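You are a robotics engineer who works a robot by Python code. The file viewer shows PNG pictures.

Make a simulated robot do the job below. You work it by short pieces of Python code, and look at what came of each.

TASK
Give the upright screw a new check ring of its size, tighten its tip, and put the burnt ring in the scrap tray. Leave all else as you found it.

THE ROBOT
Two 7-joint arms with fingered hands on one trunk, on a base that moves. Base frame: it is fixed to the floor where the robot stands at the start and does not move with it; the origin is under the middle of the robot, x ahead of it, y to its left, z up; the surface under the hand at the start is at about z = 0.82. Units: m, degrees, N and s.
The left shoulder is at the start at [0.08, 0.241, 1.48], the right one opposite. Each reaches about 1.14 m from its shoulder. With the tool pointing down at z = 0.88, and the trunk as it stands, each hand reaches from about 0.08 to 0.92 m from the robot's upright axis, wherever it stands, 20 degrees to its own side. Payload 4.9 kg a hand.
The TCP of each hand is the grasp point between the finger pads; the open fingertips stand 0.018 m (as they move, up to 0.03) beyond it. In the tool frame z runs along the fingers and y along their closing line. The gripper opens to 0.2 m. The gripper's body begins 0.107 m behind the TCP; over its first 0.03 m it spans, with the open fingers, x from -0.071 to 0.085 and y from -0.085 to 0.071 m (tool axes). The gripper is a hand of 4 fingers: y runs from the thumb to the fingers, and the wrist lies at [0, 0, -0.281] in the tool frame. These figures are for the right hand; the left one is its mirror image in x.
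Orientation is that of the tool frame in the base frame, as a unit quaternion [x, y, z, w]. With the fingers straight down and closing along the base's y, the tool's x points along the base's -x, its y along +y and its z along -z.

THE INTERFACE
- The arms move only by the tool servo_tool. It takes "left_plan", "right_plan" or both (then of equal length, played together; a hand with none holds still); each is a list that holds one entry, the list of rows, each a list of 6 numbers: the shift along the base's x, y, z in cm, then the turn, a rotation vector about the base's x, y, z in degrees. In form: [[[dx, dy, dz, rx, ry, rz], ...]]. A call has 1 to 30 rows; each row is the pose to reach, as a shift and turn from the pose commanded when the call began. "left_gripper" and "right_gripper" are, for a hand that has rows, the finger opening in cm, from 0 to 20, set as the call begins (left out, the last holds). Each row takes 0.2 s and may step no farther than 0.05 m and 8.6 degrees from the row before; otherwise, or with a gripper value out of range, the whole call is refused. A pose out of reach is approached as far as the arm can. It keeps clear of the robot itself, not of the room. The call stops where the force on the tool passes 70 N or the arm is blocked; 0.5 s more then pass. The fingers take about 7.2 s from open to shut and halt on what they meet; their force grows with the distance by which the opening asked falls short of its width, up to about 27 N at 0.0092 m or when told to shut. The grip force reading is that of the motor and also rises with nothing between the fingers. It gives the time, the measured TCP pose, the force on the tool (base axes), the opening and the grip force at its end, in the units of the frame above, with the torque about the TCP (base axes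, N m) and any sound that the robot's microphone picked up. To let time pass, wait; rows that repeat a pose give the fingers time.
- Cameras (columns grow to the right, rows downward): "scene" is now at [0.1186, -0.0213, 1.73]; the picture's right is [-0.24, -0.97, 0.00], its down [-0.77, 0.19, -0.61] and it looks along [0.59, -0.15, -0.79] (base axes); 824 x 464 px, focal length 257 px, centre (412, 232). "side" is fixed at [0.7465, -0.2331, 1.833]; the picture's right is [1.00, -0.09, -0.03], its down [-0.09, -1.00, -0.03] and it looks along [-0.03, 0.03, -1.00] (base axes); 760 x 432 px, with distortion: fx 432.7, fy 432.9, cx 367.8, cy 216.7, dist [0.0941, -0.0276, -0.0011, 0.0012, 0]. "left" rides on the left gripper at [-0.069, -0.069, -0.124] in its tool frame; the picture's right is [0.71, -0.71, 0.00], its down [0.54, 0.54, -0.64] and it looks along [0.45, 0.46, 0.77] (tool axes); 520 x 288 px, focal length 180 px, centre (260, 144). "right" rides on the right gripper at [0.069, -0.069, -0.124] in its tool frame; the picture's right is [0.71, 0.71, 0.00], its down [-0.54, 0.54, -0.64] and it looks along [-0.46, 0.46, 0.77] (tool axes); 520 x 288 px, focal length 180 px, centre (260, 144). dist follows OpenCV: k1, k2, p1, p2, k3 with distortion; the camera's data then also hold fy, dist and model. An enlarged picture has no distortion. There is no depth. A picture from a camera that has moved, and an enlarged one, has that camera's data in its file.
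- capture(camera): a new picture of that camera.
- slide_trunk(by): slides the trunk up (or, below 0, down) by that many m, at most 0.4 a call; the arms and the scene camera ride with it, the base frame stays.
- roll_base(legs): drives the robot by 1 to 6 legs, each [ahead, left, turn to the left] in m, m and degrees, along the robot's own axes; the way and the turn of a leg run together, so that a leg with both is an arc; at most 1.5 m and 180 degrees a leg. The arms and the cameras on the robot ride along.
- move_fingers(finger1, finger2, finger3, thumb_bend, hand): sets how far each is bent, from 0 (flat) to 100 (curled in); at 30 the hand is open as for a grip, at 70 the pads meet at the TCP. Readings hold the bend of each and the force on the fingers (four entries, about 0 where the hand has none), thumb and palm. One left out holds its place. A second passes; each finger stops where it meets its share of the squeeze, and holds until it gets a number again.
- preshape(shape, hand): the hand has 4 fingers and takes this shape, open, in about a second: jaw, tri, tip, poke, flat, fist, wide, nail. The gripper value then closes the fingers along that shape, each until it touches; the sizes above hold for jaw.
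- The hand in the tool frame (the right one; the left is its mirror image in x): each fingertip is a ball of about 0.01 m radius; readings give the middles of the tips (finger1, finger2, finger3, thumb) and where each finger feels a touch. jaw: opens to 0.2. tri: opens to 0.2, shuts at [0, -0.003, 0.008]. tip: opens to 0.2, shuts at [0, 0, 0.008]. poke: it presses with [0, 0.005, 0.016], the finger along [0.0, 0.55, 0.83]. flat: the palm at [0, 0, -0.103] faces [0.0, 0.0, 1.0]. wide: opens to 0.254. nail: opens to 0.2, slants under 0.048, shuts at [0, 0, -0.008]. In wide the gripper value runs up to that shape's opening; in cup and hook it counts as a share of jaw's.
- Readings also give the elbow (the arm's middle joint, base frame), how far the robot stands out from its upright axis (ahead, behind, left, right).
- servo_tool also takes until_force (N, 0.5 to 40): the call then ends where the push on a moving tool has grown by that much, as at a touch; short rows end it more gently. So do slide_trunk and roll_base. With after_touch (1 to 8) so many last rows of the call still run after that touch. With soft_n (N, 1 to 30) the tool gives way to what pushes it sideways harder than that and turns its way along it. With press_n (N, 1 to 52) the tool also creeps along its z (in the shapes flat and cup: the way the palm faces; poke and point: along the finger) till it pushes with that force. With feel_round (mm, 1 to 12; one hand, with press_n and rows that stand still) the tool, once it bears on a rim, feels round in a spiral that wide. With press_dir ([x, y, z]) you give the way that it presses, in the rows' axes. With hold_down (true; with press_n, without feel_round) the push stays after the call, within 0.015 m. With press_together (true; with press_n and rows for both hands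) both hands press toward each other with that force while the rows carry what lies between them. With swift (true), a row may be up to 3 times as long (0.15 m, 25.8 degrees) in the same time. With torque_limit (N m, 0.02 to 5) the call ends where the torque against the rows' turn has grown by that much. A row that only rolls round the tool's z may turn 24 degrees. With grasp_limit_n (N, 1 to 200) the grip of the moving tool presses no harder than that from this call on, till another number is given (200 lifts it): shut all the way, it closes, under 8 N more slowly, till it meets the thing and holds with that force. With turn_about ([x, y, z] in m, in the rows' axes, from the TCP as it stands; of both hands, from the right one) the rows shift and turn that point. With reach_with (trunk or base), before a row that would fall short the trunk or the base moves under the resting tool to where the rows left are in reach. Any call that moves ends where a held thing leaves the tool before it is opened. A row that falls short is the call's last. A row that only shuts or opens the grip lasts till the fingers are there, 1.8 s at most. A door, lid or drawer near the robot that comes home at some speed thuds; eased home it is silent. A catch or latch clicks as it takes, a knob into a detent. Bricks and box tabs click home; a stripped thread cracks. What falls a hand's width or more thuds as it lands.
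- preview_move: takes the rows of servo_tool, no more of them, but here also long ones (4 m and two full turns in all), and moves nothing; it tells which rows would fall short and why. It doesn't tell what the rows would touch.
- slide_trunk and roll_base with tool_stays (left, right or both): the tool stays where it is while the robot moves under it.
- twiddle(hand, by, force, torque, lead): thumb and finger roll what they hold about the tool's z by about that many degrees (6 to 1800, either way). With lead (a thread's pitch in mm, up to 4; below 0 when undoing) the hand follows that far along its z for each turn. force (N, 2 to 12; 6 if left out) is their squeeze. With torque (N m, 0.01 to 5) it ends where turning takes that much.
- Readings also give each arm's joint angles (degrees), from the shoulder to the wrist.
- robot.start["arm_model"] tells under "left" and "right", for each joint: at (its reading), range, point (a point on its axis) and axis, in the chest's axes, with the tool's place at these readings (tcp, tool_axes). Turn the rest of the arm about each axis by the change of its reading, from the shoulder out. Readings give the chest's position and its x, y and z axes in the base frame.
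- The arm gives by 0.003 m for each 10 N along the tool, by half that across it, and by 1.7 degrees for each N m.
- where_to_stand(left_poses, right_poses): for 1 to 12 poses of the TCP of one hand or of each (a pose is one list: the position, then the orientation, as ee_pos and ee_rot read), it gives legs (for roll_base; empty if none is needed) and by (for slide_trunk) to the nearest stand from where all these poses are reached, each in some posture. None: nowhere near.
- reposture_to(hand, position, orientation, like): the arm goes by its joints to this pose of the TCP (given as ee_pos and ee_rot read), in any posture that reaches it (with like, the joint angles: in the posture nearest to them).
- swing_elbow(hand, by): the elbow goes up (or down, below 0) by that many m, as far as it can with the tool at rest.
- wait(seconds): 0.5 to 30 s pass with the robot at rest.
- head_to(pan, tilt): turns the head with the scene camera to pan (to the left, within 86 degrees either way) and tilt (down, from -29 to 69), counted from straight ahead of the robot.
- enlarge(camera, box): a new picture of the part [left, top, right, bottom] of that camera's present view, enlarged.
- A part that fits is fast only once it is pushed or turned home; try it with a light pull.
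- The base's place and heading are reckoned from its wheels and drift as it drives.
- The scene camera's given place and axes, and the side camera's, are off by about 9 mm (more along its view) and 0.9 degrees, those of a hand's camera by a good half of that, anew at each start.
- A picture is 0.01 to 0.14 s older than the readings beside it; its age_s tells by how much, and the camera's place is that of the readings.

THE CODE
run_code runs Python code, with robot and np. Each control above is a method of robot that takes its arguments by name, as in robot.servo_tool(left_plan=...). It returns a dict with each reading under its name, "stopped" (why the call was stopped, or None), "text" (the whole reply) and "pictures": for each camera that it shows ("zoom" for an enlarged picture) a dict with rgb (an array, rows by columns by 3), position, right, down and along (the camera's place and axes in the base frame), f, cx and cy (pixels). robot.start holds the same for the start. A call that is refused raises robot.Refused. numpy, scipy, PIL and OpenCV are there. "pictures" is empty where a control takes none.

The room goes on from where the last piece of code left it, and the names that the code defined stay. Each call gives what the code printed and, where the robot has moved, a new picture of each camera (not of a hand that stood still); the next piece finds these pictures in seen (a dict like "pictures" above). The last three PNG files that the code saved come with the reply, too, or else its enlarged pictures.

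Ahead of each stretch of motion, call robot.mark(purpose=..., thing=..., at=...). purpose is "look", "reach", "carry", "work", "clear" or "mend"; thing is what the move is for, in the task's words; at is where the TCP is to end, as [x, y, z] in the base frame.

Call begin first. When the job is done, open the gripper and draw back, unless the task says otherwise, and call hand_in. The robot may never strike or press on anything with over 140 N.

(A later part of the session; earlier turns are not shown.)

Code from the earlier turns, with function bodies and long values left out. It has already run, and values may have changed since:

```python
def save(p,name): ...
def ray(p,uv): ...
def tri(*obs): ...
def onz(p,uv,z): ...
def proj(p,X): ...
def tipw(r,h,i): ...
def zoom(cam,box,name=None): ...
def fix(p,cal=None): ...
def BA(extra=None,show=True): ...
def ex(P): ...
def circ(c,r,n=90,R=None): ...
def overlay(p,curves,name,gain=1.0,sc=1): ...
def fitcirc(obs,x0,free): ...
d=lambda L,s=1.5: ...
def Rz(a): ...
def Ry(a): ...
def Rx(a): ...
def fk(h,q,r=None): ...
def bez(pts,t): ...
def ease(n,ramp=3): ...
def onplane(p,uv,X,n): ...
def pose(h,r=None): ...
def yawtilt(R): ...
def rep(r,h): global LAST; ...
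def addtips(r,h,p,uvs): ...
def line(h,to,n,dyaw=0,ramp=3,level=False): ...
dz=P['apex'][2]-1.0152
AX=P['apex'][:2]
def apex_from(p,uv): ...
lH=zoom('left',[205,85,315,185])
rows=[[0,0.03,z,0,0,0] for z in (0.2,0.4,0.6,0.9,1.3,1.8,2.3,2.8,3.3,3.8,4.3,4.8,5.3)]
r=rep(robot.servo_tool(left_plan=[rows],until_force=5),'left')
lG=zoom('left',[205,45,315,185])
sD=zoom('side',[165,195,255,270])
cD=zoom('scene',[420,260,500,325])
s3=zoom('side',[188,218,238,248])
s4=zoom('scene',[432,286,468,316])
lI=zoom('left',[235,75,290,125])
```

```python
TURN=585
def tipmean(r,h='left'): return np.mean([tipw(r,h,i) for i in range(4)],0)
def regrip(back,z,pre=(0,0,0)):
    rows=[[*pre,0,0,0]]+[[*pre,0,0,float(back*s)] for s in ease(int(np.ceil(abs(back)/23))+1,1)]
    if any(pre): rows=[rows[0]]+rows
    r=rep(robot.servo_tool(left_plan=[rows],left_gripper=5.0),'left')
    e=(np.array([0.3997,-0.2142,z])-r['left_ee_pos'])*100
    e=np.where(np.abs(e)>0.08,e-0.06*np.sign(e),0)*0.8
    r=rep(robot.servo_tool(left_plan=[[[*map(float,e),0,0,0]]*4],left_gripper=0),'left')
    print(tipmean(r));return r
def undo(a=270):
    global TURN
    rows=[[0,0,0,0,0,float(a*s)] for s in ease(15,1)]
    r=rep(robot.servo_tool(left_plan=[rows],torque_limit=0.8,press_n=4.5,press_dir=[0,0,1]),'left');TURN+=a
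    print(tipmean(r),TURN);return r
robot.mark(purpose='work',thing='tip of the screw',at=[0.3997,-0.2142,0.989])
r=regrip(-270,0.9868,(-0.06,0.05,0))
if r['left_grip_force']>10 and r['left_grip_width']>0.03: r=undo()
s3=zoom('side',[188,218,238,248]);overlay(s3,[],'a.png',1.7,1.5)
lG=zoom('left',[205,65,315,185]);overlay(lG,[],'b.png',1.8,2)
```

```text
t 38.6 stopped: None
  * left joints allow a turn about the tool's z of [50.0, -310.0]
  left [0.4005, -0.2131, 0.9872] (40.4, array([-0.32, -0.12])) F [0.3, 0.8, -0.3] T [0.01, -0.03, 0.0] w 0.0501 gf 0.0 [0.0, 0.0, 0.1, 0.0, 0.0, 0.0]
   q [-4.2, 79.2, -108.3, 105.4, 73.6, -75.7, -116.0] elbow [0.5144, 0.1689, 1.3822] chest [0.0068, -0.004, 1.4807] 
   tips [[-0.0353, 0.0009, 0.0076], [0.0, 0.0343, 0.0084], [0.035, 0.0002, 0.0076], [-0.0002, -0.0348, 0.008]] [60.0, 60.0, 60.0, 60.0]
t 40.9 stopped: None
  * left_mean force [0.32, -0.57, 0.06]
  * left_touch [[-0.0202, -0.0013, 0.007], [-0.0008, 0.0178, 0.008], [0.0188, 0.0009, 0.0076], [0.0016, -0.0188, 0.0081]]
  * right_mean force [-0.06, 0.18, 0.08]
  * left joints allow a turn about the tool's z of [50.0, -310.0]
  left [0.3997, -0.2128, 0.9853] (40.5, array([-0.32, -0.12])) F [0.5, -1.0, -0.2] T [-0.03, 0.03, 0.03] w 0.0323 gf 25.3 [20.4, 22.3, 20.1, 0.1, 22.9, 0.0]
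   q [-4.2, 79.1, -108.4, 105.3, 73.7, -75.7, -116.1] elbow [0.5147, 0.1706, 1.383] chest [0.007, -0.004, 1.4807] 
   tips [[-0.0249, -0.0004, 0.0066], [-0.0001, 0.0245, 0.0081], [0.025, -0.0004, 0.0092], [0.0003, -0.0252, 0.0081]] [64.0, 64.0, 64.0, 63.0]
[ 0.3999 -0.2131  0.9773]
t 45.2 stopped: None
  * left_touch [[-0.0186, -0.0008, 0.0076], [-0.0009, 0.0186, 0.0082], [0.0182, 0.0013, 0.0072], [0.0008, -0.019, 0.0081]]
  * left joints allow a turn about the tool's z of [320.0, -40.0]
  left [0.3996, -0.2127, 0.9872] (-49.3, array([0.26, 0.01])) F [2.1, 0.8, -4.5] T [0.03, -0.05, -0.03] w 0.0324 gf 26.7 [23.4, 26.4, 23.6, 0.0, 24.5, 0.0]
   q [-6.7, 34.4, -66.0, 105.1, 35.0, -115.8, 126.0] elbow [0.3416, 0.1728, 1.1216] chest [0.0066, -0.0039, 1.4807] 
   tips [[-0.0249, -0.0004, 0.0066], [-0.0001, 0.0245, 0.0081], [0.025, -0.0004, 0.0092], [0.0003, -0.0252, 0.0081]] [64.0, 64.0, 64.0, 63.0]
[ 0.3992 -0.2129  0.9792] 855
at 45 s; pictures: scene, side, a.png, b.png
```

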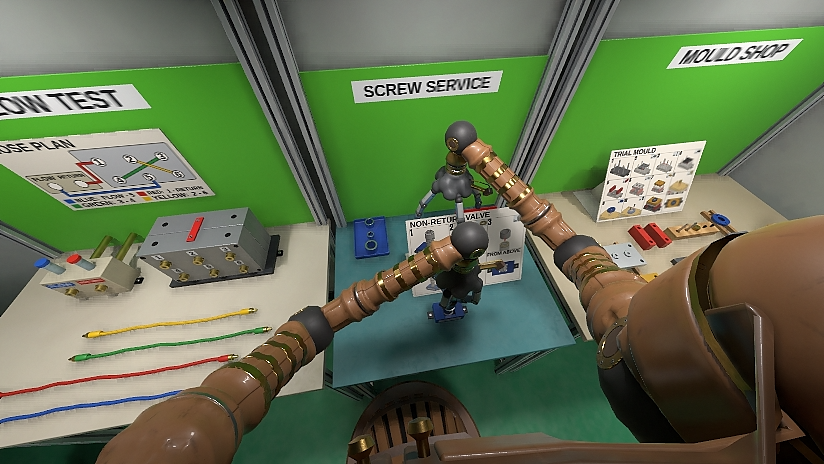

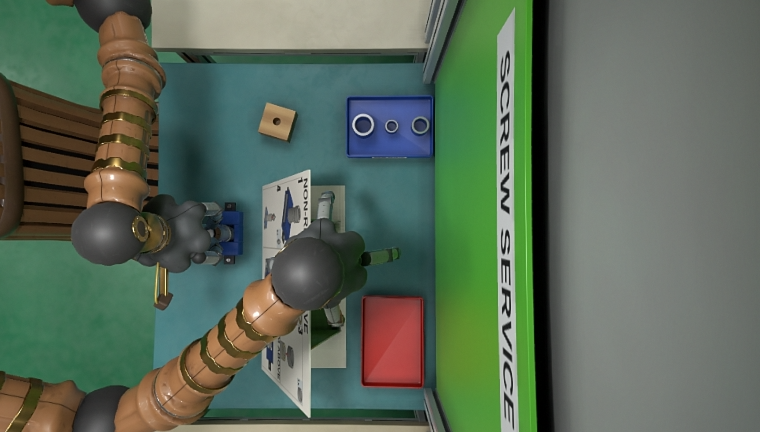

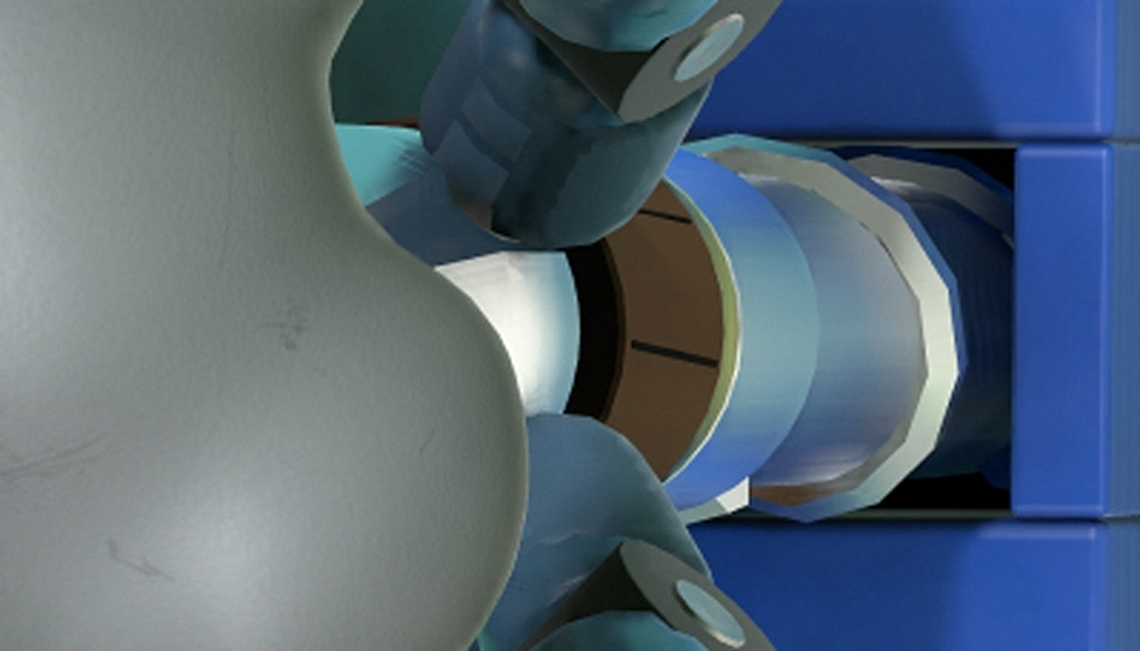

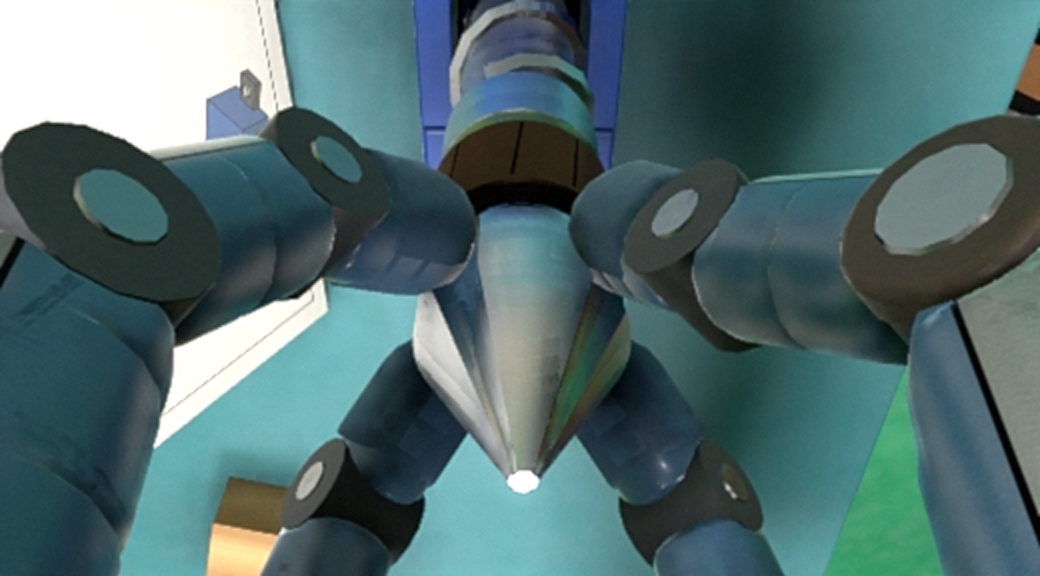

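```python
r=regrip(-270,0.9885)
if r['left_grip_force']>10 and r['left_grip_width']>0.03: r=undo()
s3=zoom('side',[188,218,238,248]);overlay(s3,[],'a.png',1.7,1.5)
lG=zoom('left',[205,65,315,185]);overlay(lG,[],'b.png',1.8,2)
```

```text
t 49.8 stopped: None
  * left joints allow a turn about the tool's z of [50.0, -310.0]
  left [0.4006, -0.2144, 0.9903] (40.2, array([-0.23,  0.28])) F [0.2, 0.8, 0.0] T [-0.01, 0.02, 0.02] w 0.0508 gf 0.0 [0.1, 0.0, 0.0, 0.1, 0.0, 0.1]
   q [-3.1, 76.5, -105.8, 105.6, 71.7, -78.7, -117.2] elbow [0.5092, 0.1786, 1.3636] chest [0.0075, -0.003, 1.4803] 
   tips [[-0.0345, -0.0008, 0.0075], [-0.0004, 0.0347, 0.0089], [0.0351, -0.0002, 0.0077], [0.0006, -0.0357, 0.0084]] [60.0, 60.0, 60.0, 59.0]
t 51.5 stopped: None
  * left_mean force [0.11, -0.09, 0.15]
  * left_touch [[-0.0186, -0.0009, 0.0079], [-0.0007, 0.0181, 0.0078], [0.0184, 0.0004, 0.0077], [0.0007, -0.0191, 0.0069]]
  * right_mean force [-0.12, 0.05, -0.09]
  * left joints allow a turn about the tool's z of [50.0, -310.0]
  left [0.3987, -0.2127, 0.9887] (40.7, array([-0.23,  0.28])) F [-0.5, -1.3, -2.8] T [0.03, 0.02, 0.07] w 0.033 gf 27.1 [23.5, 24.0, 23.2, 0.0, 24.6, 0.0]
   q [-3.1, 76.3, -105.9, 105.6, 71.6, -78.7, -116.8] elbow [0.5068, 0.1789, 1.3632] chest [0.0079, -0.003, 1.4802] 
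   tips [[-0.0257, -0.0002, 0.008], [-0.0007, 0.0242, 0.0079], [0.0235, -0.0001, 0.0077], [-0.0008, -0.0254, 0.0074]] [64.0, 64.0, 64.0, 63.0]
[ 0.3997 -0.2124  0.981 ]
t 55.9 stopped: None
  * left_touch [[-0.018, -0.0009, 0.0074], [-0.0012, 0.0181, 0.008], [0.0178, 0.0009, 0.0075], [0.0003, -0.0192, 0.0072]]
  * left joints allow a turn about the tool's z of [320.0, -40.0]
  left [0.4002, -0.2134, 0.9891] (-49.1, array([0.05, 0.1 ])) F [1.7, 1.9, -3.8] T [0.0, -0.01, -0.03] w 0.0328 gf 27.0 [24.4, 24.9, 22.8, 0.1, 23.8, 0.0]
   q [-7.3, 33.5, -64.7, 105.5, 33.6, -116.5, 125.3] elbow [0.3325, 0.1734, 1.1191] chest [0.0075, -0.0027, 1.4803] 
   tips [[-0.0257, -0.0002, 0.008], [-0.0007, 0.0242, 0.0079], [0.0235, -0.0001, 0.0077], [-0.0008, -0.0254, 0.0074]] [64.0, 64.0, 64.0, 63.0]
[ 0.4005 -0.2144  0.9814] 1125
at 56 s; pictures: scene, side, a.png, b.png
```

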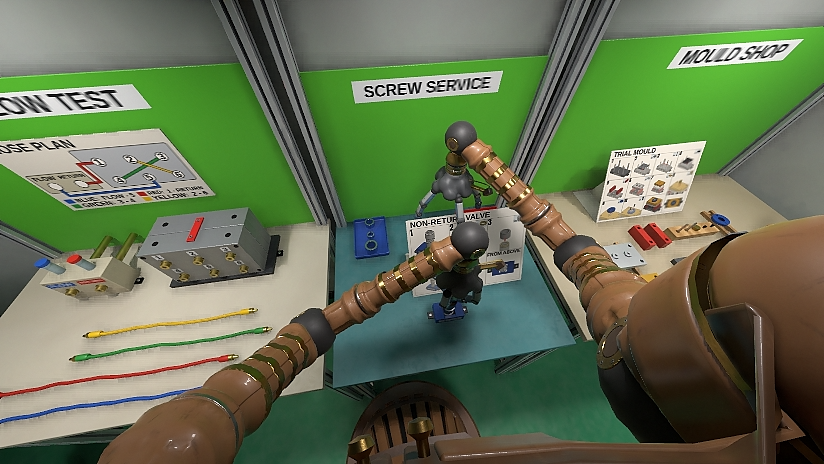

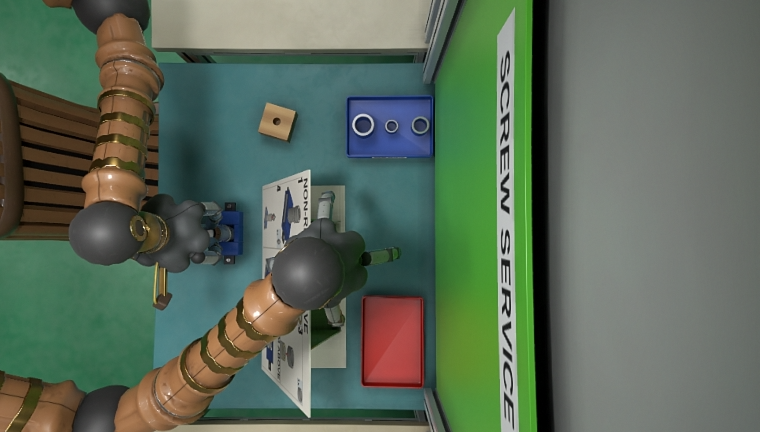

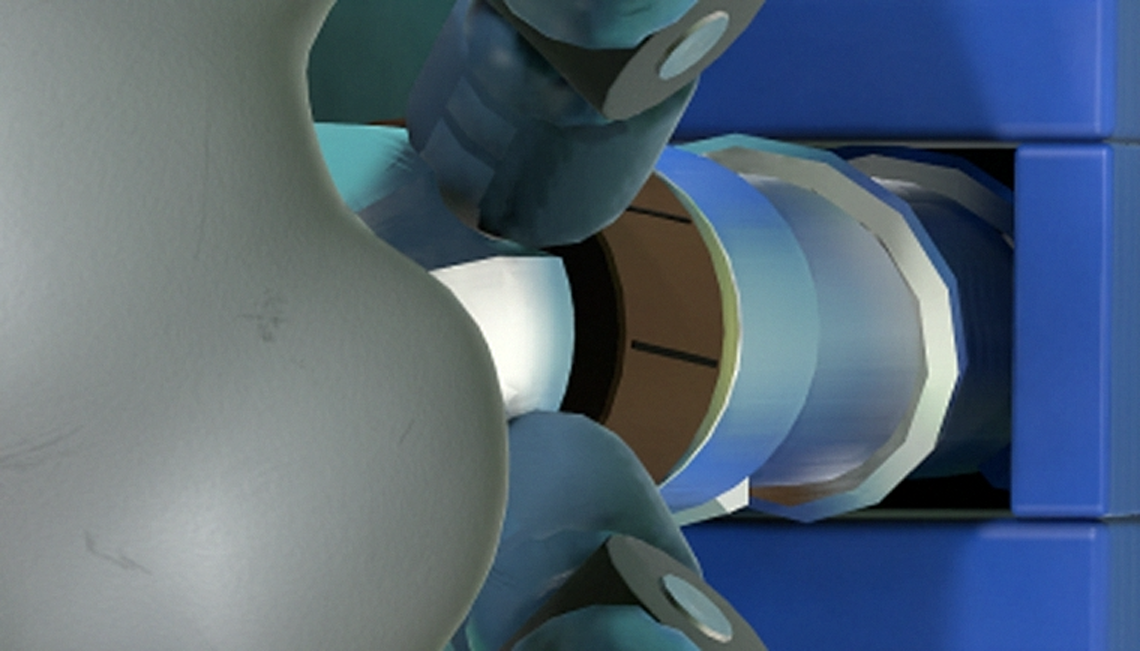

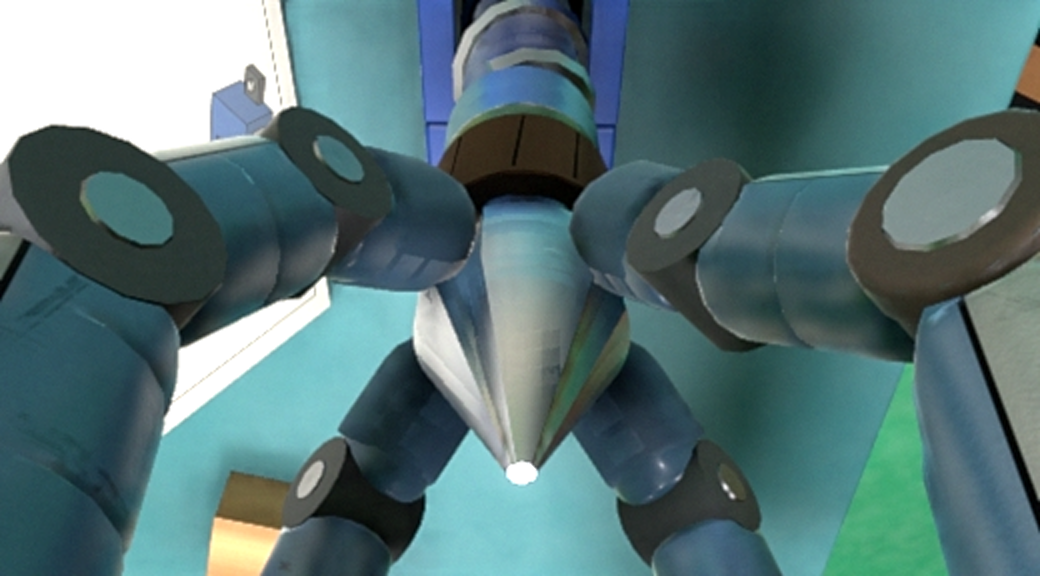

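```python
r=regrip(-270,0.9893,(0,0,0))
if r['left_grip_force']>10 and r['left_grip_width']>0.03: r=undo()
s3=zoom('side',[188,218,238,248]);overlay(s3,[],'a.png',1.7,1.5)
lG=zoom('left',[205,65,315,185]);overlay(lG,[],'b.png',1.8,2)
```

```text
t 60.5 stopped: None
  * left joints allow a turn about the tool's z of [50.0, -310.0]
  left [0.3993, -0.2136, 0.9907] (40.1, array([-0.26,  0.39])) F [-0.2, 0.7, -0.1] T [-0.01, -0.02, 0.01] w 0.0506 gf 0.0 [0.0, 0.0, 0.1, 0.0, 0.0, 0.0]
   q [-3.0, 76.6, -105.8, 105.9, 71.8, -78.9, -117.2] elbow [0.512, 0.1749, 1.3682] chest [0.0075, -0.0026, 1.4806] 
   tips [[-0.0349, -0.0001, 0.0084], [-0.0003, 0.0347, 0.0074], [0.035, 0.0001, 0.008], [0.0005, -0.0344, 0.0082]] [60.0, 60.0, 60.0, 60.0]
t 62.4 stopped: None
  * left_mean force [0.93, -1.62, -0.11]
  * left_touch [[-0.0189, -0.0006, 0.0063], [-0.001, 0.0186, 0.0074], [0.0181, 0.0002, 0.0082], [0.0011, -0.0184, 0.0068]]
  * right_mean force [0.18, 0.04, -0.08]
  * left joints allow a turn about the tool's z of [50.0, -310.0]
  left [0.3997, -0.2127, 0.9907] (40.7, array([-0.29,  0.14])) F [1.3, -1.7, -0.1] T [-0.06, -0.03, 0.02] w 0.0336 gf 26.8 [22.6, 23.5, 23.1, 0.1, 25.8, 0.0]
   q [-3.1, 76.4, -105.9, 105.8, 71.6, -78.9, -116.8] elbow [0.5105, 0.1812, 1.3642] chest [0.0078, -0.0032, 1.4805] 
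   tips [[-0.025, -0.0006, 0.0076], [-0.0016, 0.024, 0.0074], [0.0252, -0.0001, 0.0081], [-0.0003, -0.026, 0.0069]] [64.0, 65.0, 64.0, 63.0]
[ 0.4005 -0.213   0.9832]
t 66.8 stopped: None
  * left_touch [[-0.0188, 0.0, 0.0078], [-0.0014, 0.0184, 0.0062], [0.0179, 0.0021, 0.0081], [0.0012, -0.0179, 0.007]]
  * left joints allow a turn about the tool's z of [320.0, -40.0]
  left [0.3999, -0.2125, 0.991] (-49.3, array([0., 0.])) F [1.5, -1.8, -3.4] T [-0.01, -0.05, -0.03] w 0.0332 gf 27.0 [23.8, 25.9, 22.6, 0.1, 25.0, 0.0]
   q [-7.0, 34.0, -65.2, 105.6, 34.4, -116.4, 125.7] elbow [0.3391, 0.172, 1.1201] chest [0.0075, -0.0034, 1.4805] 
   tips [[-0.0244, 0.0008, 0.0065], [-0.0013, 0.0248, 0.0068], [0.0252, -0.0001, 0.0081], [-0.0002, -0.0256, 0.0079]] [64.0, 64.0, 64.0, 63.0]
[ 0.4    -0.2126  0.9837] 1395
at 67 s; pictures: scene, side, a.png, b.png
```

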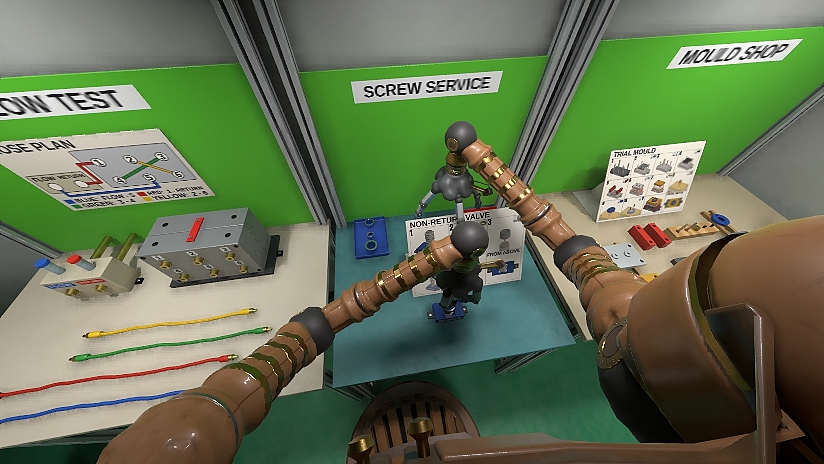

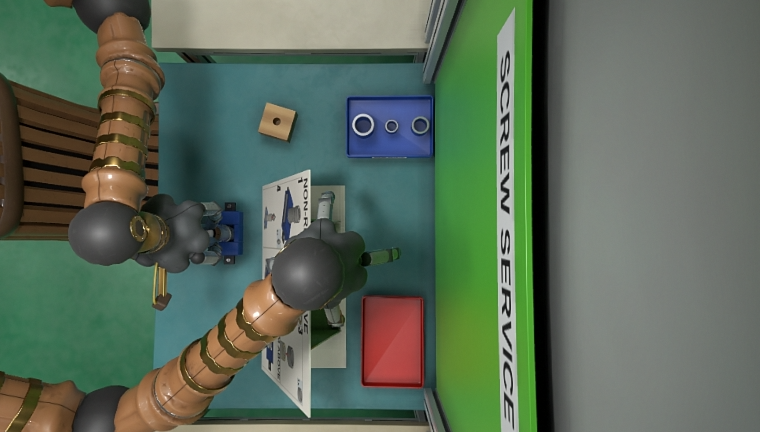

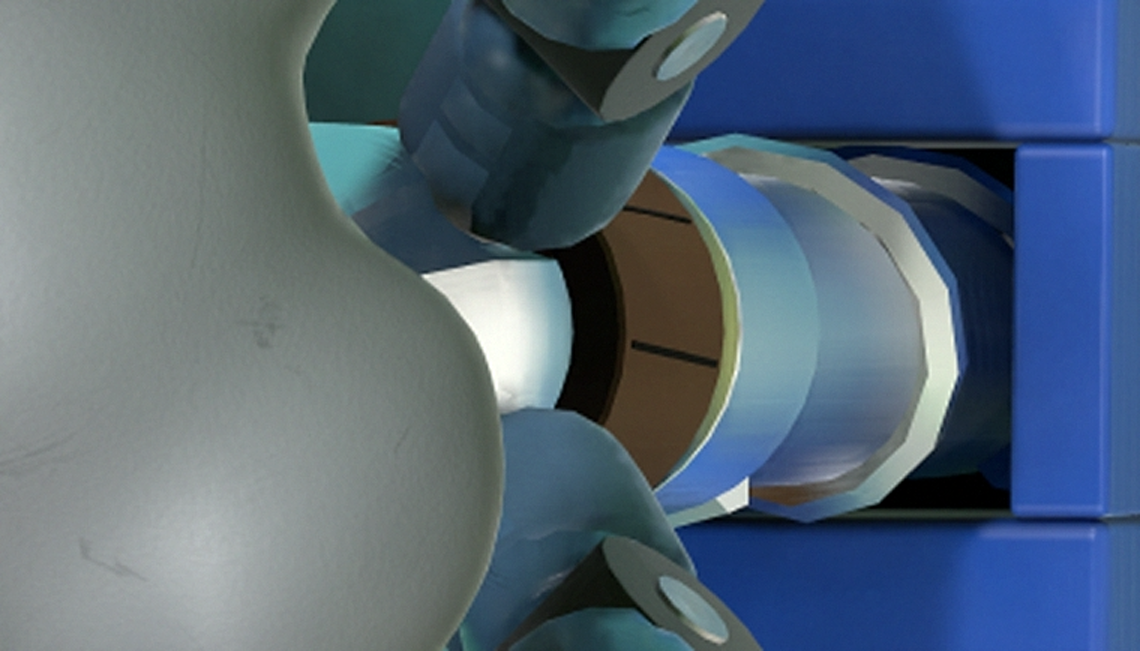

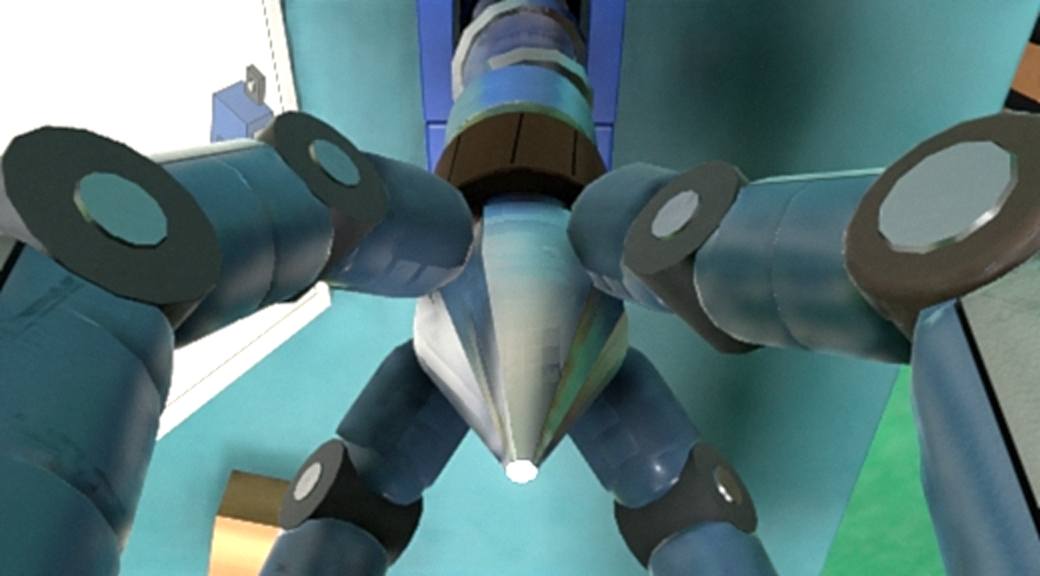

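```python
r=regrip(-270,0.9895,(0,-0.03,-0.1))
RG=r
if r['left_grip_force']>10 and r['left_grip_width']>0.03: r=undo()
s3=zoom('side',[188,218,238,248]);overlay(s3,[],'a.png',1.7,1.5)
lG=zoom('left',[205,65,315,185]);overlay(lG,[],'b.png',1.8,2)
```

```text
t 70.9 stopped: None
  * left joints allow a turn about the tool's z of [50.0, -310.0]
  left [0.3997, -0.2125, 0.9913] (40.5, array([-0.27,  0.39])) F [-0.2, 0.1, -0.1] T [0.01, -0.01, 0.05] w 0.051 gf 0.1 [0.1, 0.0, 0.0, 0.0, 0.1, 0.1]
   q [-3.7, 78.8, -107.4, 105.9, 73.4, -76.6, -116.2] elbow [0.5147, 0.1736, 1.379] chest [0.006, -0.0024, 1.4805] 
   tips [[-0.0348, -0.0004, 0.0082], [0.0003, 0.034, 0.0074], [0.0345, 0.0002, 0.0083], [-0.0001, -0.0348, 0.008]] [60.0, 60.0, 60.0, 60.0]
t 72.2 stopped: None
  * left_mean force [0.02, -0.26, 0.18]
  * left_touch [[-0.0202, 0.0004, 0.0079], [-0.0006, 0.0184, 0.0065], [0.0172, 0.0006, 0.0087], [-0.0007, -0.0187, 0.008]]
  * right_mean force [-0.22, 0.06, 0.24]
  * left joints allow a turn about the tool's z of [50.0, -310.0]
  left [0.3992, -0.2134, 0.9904] (40.6, array([-0.23,  0.28])) F [0.0, -0.8, -0.9] T [-0.01, -0.02, 0.03] w 0.0336 gf 19.1 [11.7, 11.7, 11.9, 0.1, 12.6, 0.1]
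   q [-3.8, 78.6, -107.5, 105.8, 73.3, -76.5, -116.1] elbow [0.5104, 0.1723, 1.3803] chest [0.0059, -0.0025, 1.4804] 
   tips [[-0.0272, 0.0007, 0.0081], [0.0008, 0.0254, 0.0067], [0.0237, -0.0001, 0.0077], [-0.0001, -0.0261, 0.008]] [64.0, 64.0, 64.0, 63.0]
[ 0.3998 -0.213   0.9828]
t 76.5 stopped: None
  * left_touch [[-0.02, 0.0009, 0.0069], [0.0002, 0.0182, 0.0069], [0.0168, 0.0005, 0.0071], [-0.0006, -0.0184, 0.0064]]
  * left joints allow a turn about the tool's z of [320.0, -40.0]
  left [0.3993, -0.2129, 0.9959] (-49.3, array([0.1 , 0.21])) F [-0.3, 0.3, -3.7] T [-0.02, -0.01, 0.02] w 0.0337 gf 27.3 [23.4, 24.1, 23.9, 0.0, 23.3, 0.0]
   q [-7.0, 34.6, -65.4, 105.9, 35.3, -116.6, 126.3] elbow [0.3439, 0.1702, 1.1214] chest [0.0066, -0.0028, 1.4804] 
   tips [[-0.026, 0.0011, 0.007], [-0.0004, 0.0242, 0.007], [0.0238, 0.0, 0.0065], [0.0002, -0.025, 0.0067]] [64.0, 65.0, 65.0, 63.0]
[ 0.3997 -0.2133  0.9891] 1665
at 76 s; pictures: scene, left, side, a.png, b.png
```

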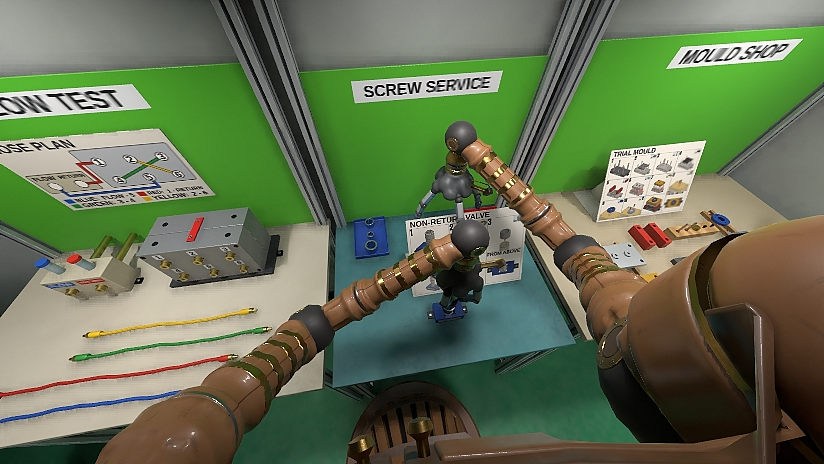

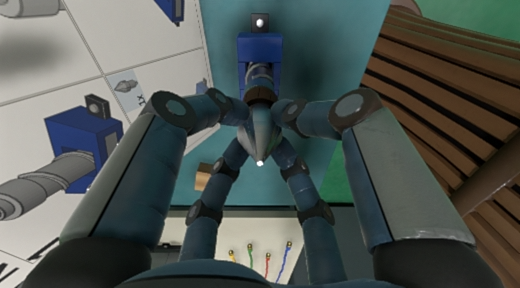

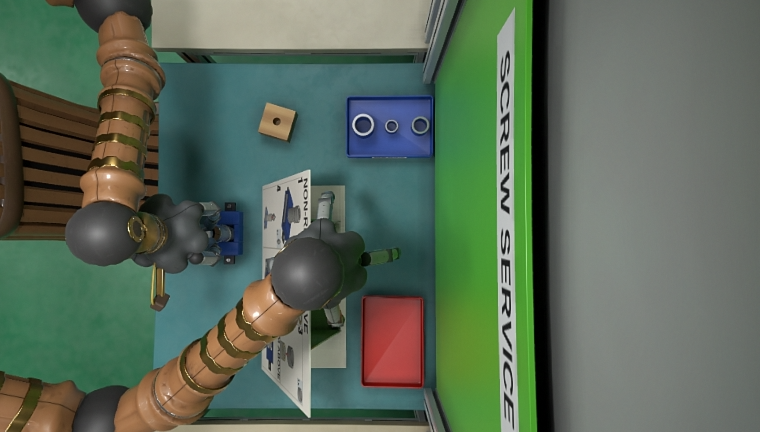

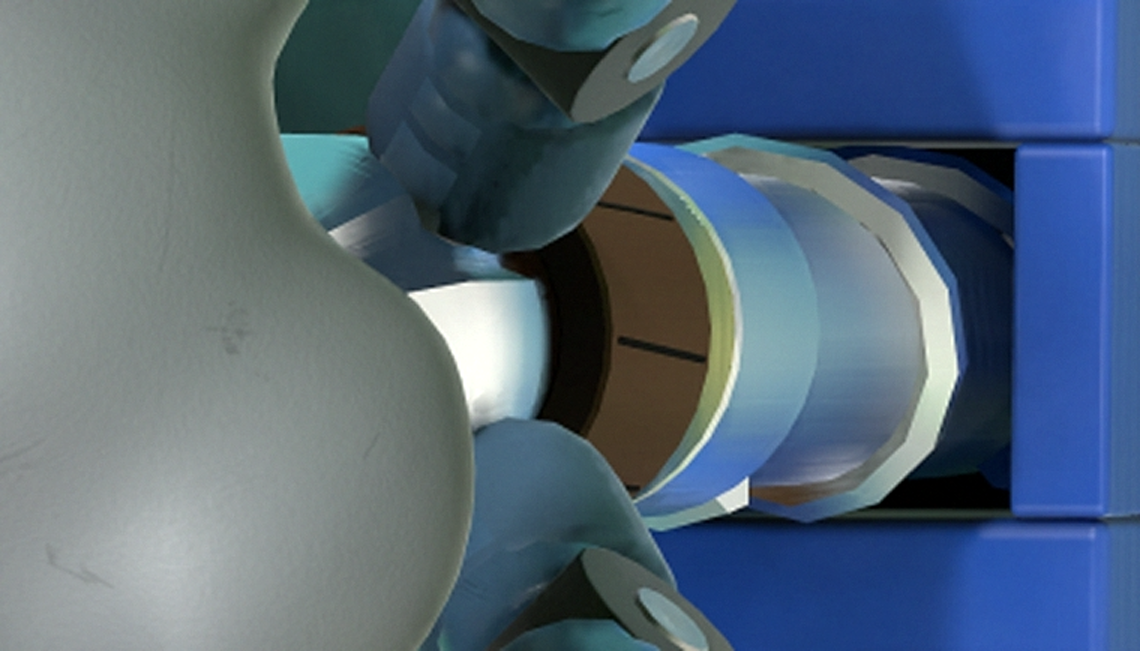

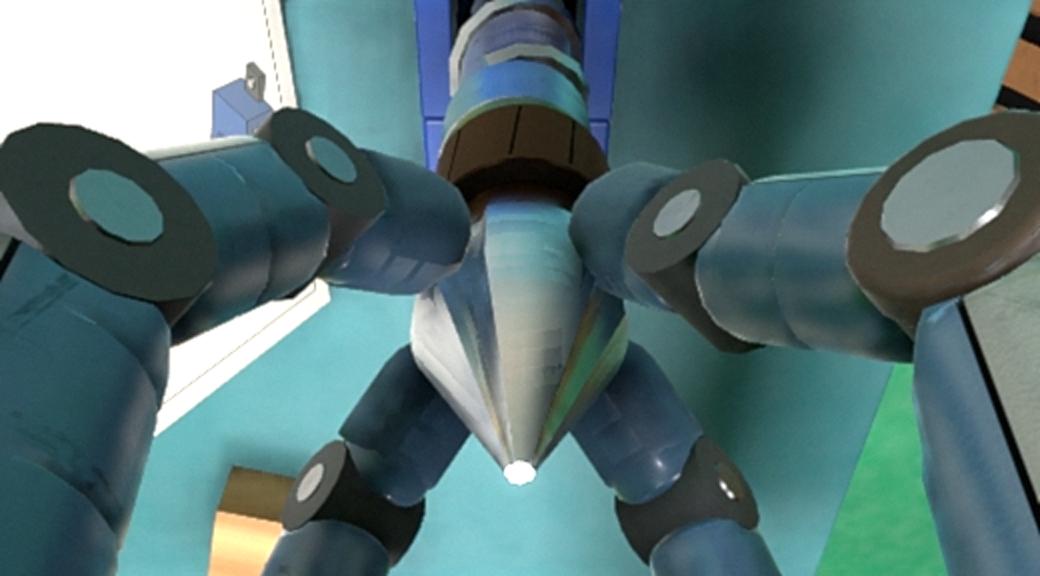

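```python
RFREE=r
robot.mark(purpose='carry',thing='tip of the screw',at=[0.3993,-0.2129,1.052])
rows=[[0,0,z,0,0,0] for z in (0.3,0.7,1.2,1.8,2.5,3.3,4.2,5.0,5.6)]
r=rep(robot.servo_tool(left_plan=[rows]),'left');RUP=r
s3=zoom('side',[160,205,250,260]);overlay(s3,[],'a.png',1.7,1.5)
lUP=zoom('left',[205,45,315,185]);overlay(lUP,[],'b.png',1.8,2)
cUP=zoom('scene',[425,272,485,322]);overlay(cUP,[],'c.png',1.8,1.5)
```

```text
t 78.7 stopped: None
  * left_touch [[-0.0201, 0.0012, 0.007], [-0.0004, 0.0181, 0.0075], [0.0174, 0.0008, 0.007], [0.0003, -0.018, 0.0072]]
  * left joints allow a turn about the tool's z of [320.0, -30.0]
  left [0.3992, -0.2117, 1.0531] (-49.4, array([0.15, 0.06])) F [0.2, 0.8, -2.9] T [0.01, 0.04, -0.01] w 0.0342 gf 26.9 [23.8, 26.1, 24.1, 0.0, 25.0, 0.1]
   q [-4.2, 46.9, -72.9, 109.1, 50.3, -115.0, 137.8] elbow [0.4097, 0.1793, 1.1857] chest [0.0071, -0.0026, 1.4808] 
   tips [[-0.026, 0.0011, 0.007], [0.0007, 0.0247, 0.0068], [0.0238, 0.002, 0.0073], [0.0002, -0.025, 0.0067]] [64.0, 64.0, 65.0, 63.0]
at 79 s; pictures: scene, left, side, a.png, b.png, c.png
```

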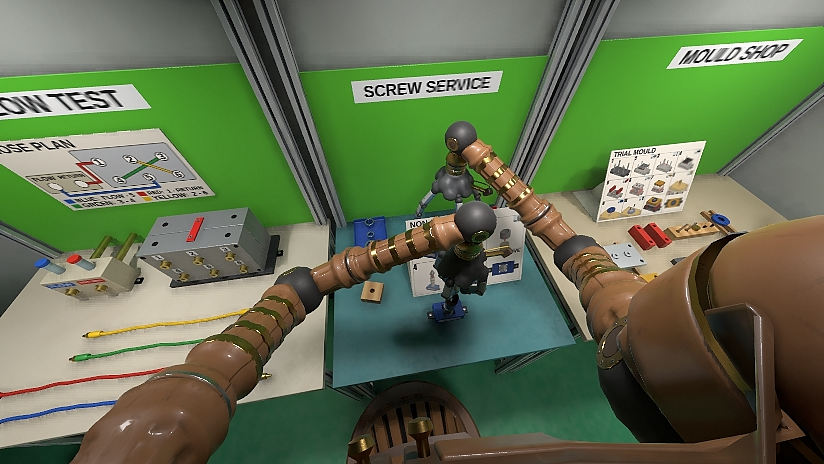

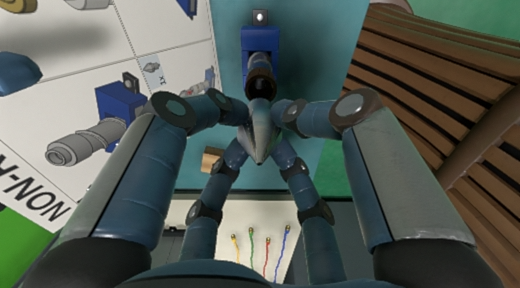

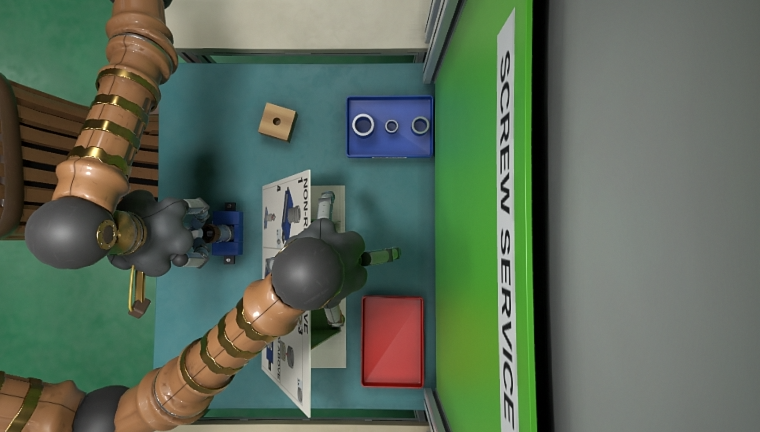

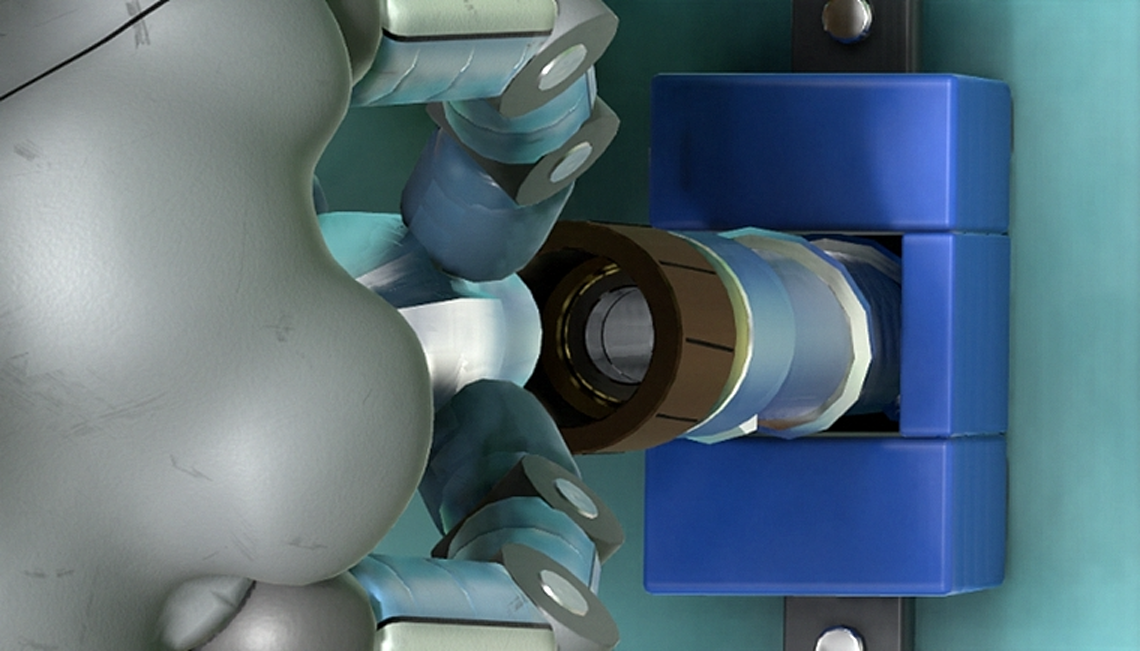

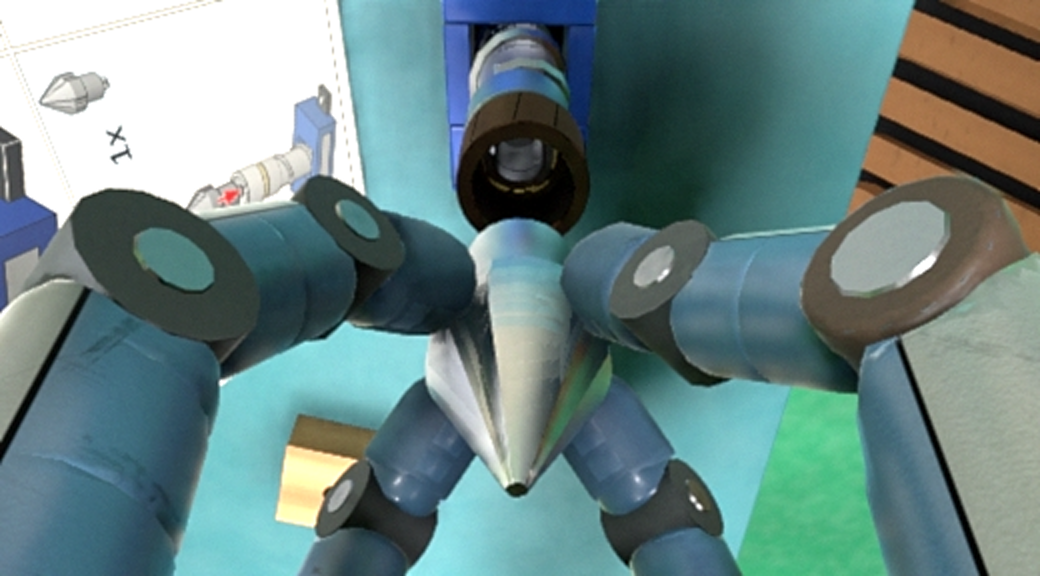

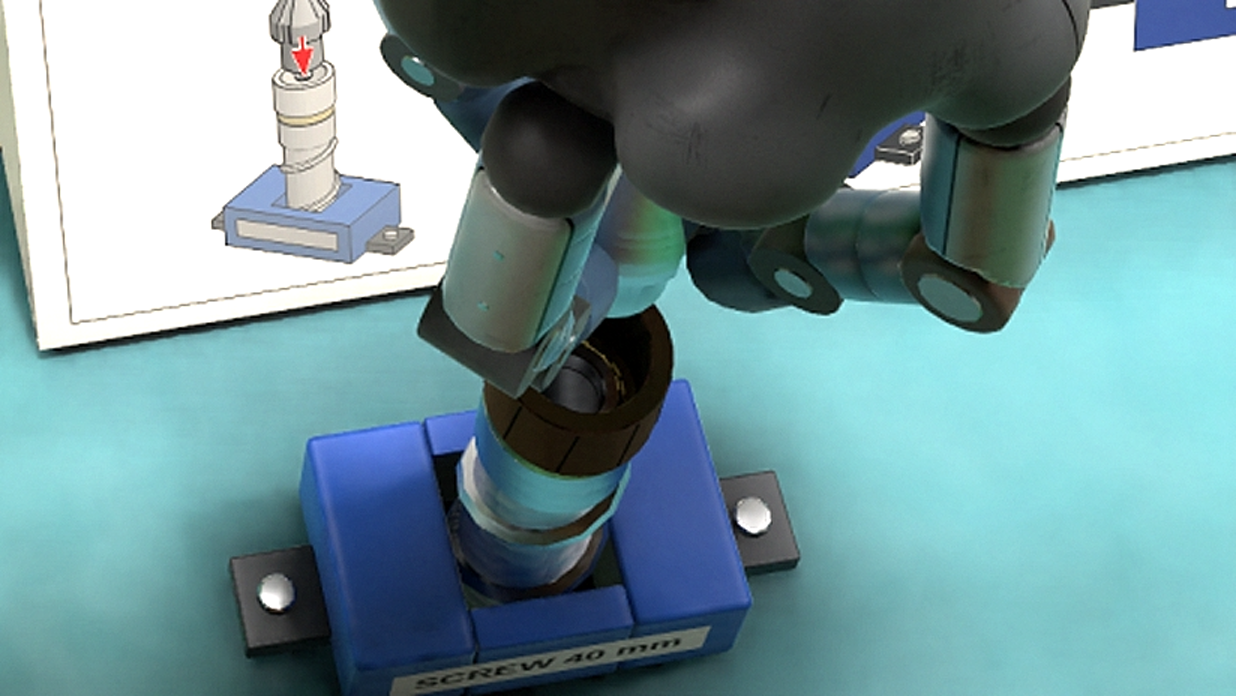

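```python
def sm(t,a,b):
    u=np.clip((t-a)/(b-a),0,1);return u*u*(3-2*u)
def handpts(w,h='right'):
    rt=w/2+0.01;u=(rt-0.025)/(0.11-0.025)
    k=[(0.057,-0.108),(0.065+0.028*u+0.012*u*(1-u),-0.05-0.01*u),(0.046+0.062*u+0.012*u*(1-u),-0.012-0.009*u),(rt,0.008)]
    pts=[]
    for a in (0,90,180,270):
        c,s=np.cos(np.radians(a)),np.sin(np.radians(a))
        for p,q in zip(k,k[1:]):
            for t in np.linspace(0,1,5):
                rr,z=np.array(p)*(1-t)+np.array(q)*t;pts.append((rr*c,rr*s,z,0.013))
    pts+=[(0.069 if h=='right' else -0.069,-0.069,-0.13,0.022),(0,0,-0.281,0.042),(0,0,-0.2,0.03)]
    for a in np.arange(22.5,360,45): pts.append((0.048*np.cos(np.radians(a)),0.048*np.sin(np.radians(a)),-0.127,0.022))
    return np.array(pts)
cTL=np.array([0.636,-0.122,1.086]);cTR=np.array([0.606,-0.541,1.086]);cBL=np.array([0.483,-0.111,0.824])
CARD=np.array([cTL+(cTR-cTL)*a+(cBL-cTL)*b for a in np.linspace(0,1,85) for b in np.linspace(0,1,60)])
from scipy.spatial import cKDTree
CT=cKDTree(CARD)
def cardclear(pos,R,w,h='right'):
    hp=handpts(w,h);X=pos+R.apply(hp[:,:3]);return (CT.query(X)[0]-hp[:,3]).min()
pl,Rl=pose('left');pr,Rr=pose('right')
n=27;L=[];Rw=[];goal=np.array([0.3985,-0.2135,1.015])
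for i in range(1,n+1):
    a=sm(i,0,16);lp=pl+(np.array([0.38,0.15,1.055])-pl)*a
    b=sm(i,5,24);rp=pr+(goal-pr)*b;rp[2]=pr[2]+0.075*sm(i,0,7)+(goal[2]-pr[2]-0.075)*sm(i,15,27)
    yaw=40.5*sm(i,7,24)
    L.append([*map(float,(lp-pl)*100),0,0,0]);Rw.append([*map(float,(rp-pr)*100),0,0,float(yaw)])
    w=max(0.06,0.2-0.2/7.2*0.2*(i+1))
    if i%2: print(i,round(cardclear(rp,Rz(yaw)*Rr,w),3),round(np.linalg.norm((lp-rp)[:2]),3),end=' | ')
pv=robot.preview_move(left_plan=[L],right_plan=[Rw]);print(pv['text'])
if 'every row is in reach' in pv['text']:
    robot.mark(purpose='reach',thing='burnt ring',at=[0.3985,-0.2135,0.962])
    r=rep(robot.servo_tool(left_plan=[L],right_plan=[Rw],right_gripper=6.0),'both');R5=r
    rA=zoom('right',[195,55,325,185]);overlay(rA,[circ([*AX,0.9625+dz],.02,40),[tipw(r,'right',i) for i in range(4)]],'a.png',1.8,3)
    sE=zoom('side',[160,195,260,275]);overlay(sE,[[tipw(r,'right',i) for i in range(4)]],'b.png',1.7,2)
```

```text
1 0.016 0.272 | 3 0.017 0.283 | 5 0.028 0.307 | 7 0.035 0.338 | 9 0.029 0.368 | 11 0.031 0.394 | 13 0.029 0.412 | 15 0.05 0.414 | 17 0.087 0.397 | 19 0.114 0.38 | 21 0.129 0.37 | 23 0.133 0.365 | 25 0.125 0.364 | 27 0.121 0.364 | every row is in reach
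left fingertips at the last pose, as now bent (base frame): [[0.397, 0.129, 1.047], [0.398, 0.164, 1.047], [0.365, 0.167, 1.047], [0.36, 0.132, 1.047]]
right fingertips at the last pose, as now bent (base frame): [[0.315, -0.282, 1.009], [0.327, -0.129, 1.009], [0.481, -0.141, 1.009], [0.469, -0.295, 1.009]]
t 85.2 stopped: None
  * left_touch [[-0.0191, 0.0012, 0.0066], [-0.0005, 0.0183, 0.0075], [0.0172, 0.0012, 0.0072], [0.0004, -0.0183, 0.0074]]
  * left joints allow a turn about the tool's z of [330.0, -50.0]
  * right joints allow a turn about the tool's z of [240.0, -150.0]
  left [0.3804, 0.1473, 1.0543] (-49.4, array([0.3 , 0.11])) F [0.1, 0.0, -3.9] T [-0.01, 0.01, -0.01] w 0.0342 gf 27.4 [23.6, 27.1, 23.9, 0.0, 23.4, 0.0]
   q [56.1, 69.2, -109.1, 144.6, 62.7, -96.3, 131.0] elbow [0.3417, 0.5631, 1.3084] chest [0.0053, 0.0003, 1.4805] 
   tips [[-0.026, 0.0011, 0.007], [0.0007, 0.0247, 0.0068], [0.0238, 0.002, 0.0073], [-0.0003, -0.0235, 0.0067]] [64.0, 64.0, 65.0, 63.0]
  right [0.3978, -0.2117, 1.0169] (40.2, array([ 0.04, -0.11])) F [-0.1, -0.5, 0.0] T [0.0, 0.02, 0.0] w 0.0587 gf 0.1 [0.0, 0.0, 0.1, 0.1, 0.1, 0.1]
   q [66.9, 71.1, -115.1, 141.3, 59.0, -90.1, -51.5] elbow [0.276, -0.6123, 1.3191] chest [0.0053, 0.0003, 1.4805] 
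   tips [[0.0388, -0.0006, 0.0078], [0.0, 0.039, 0.0077], [-0.0384, -0.0002, 0.0077], [0.0006, -0.0401, 0.0085]] [58.0, 58.0, 58.0, 58.0]
at 85 s; pictures: scene, right, left, side, a.png, b.png
```

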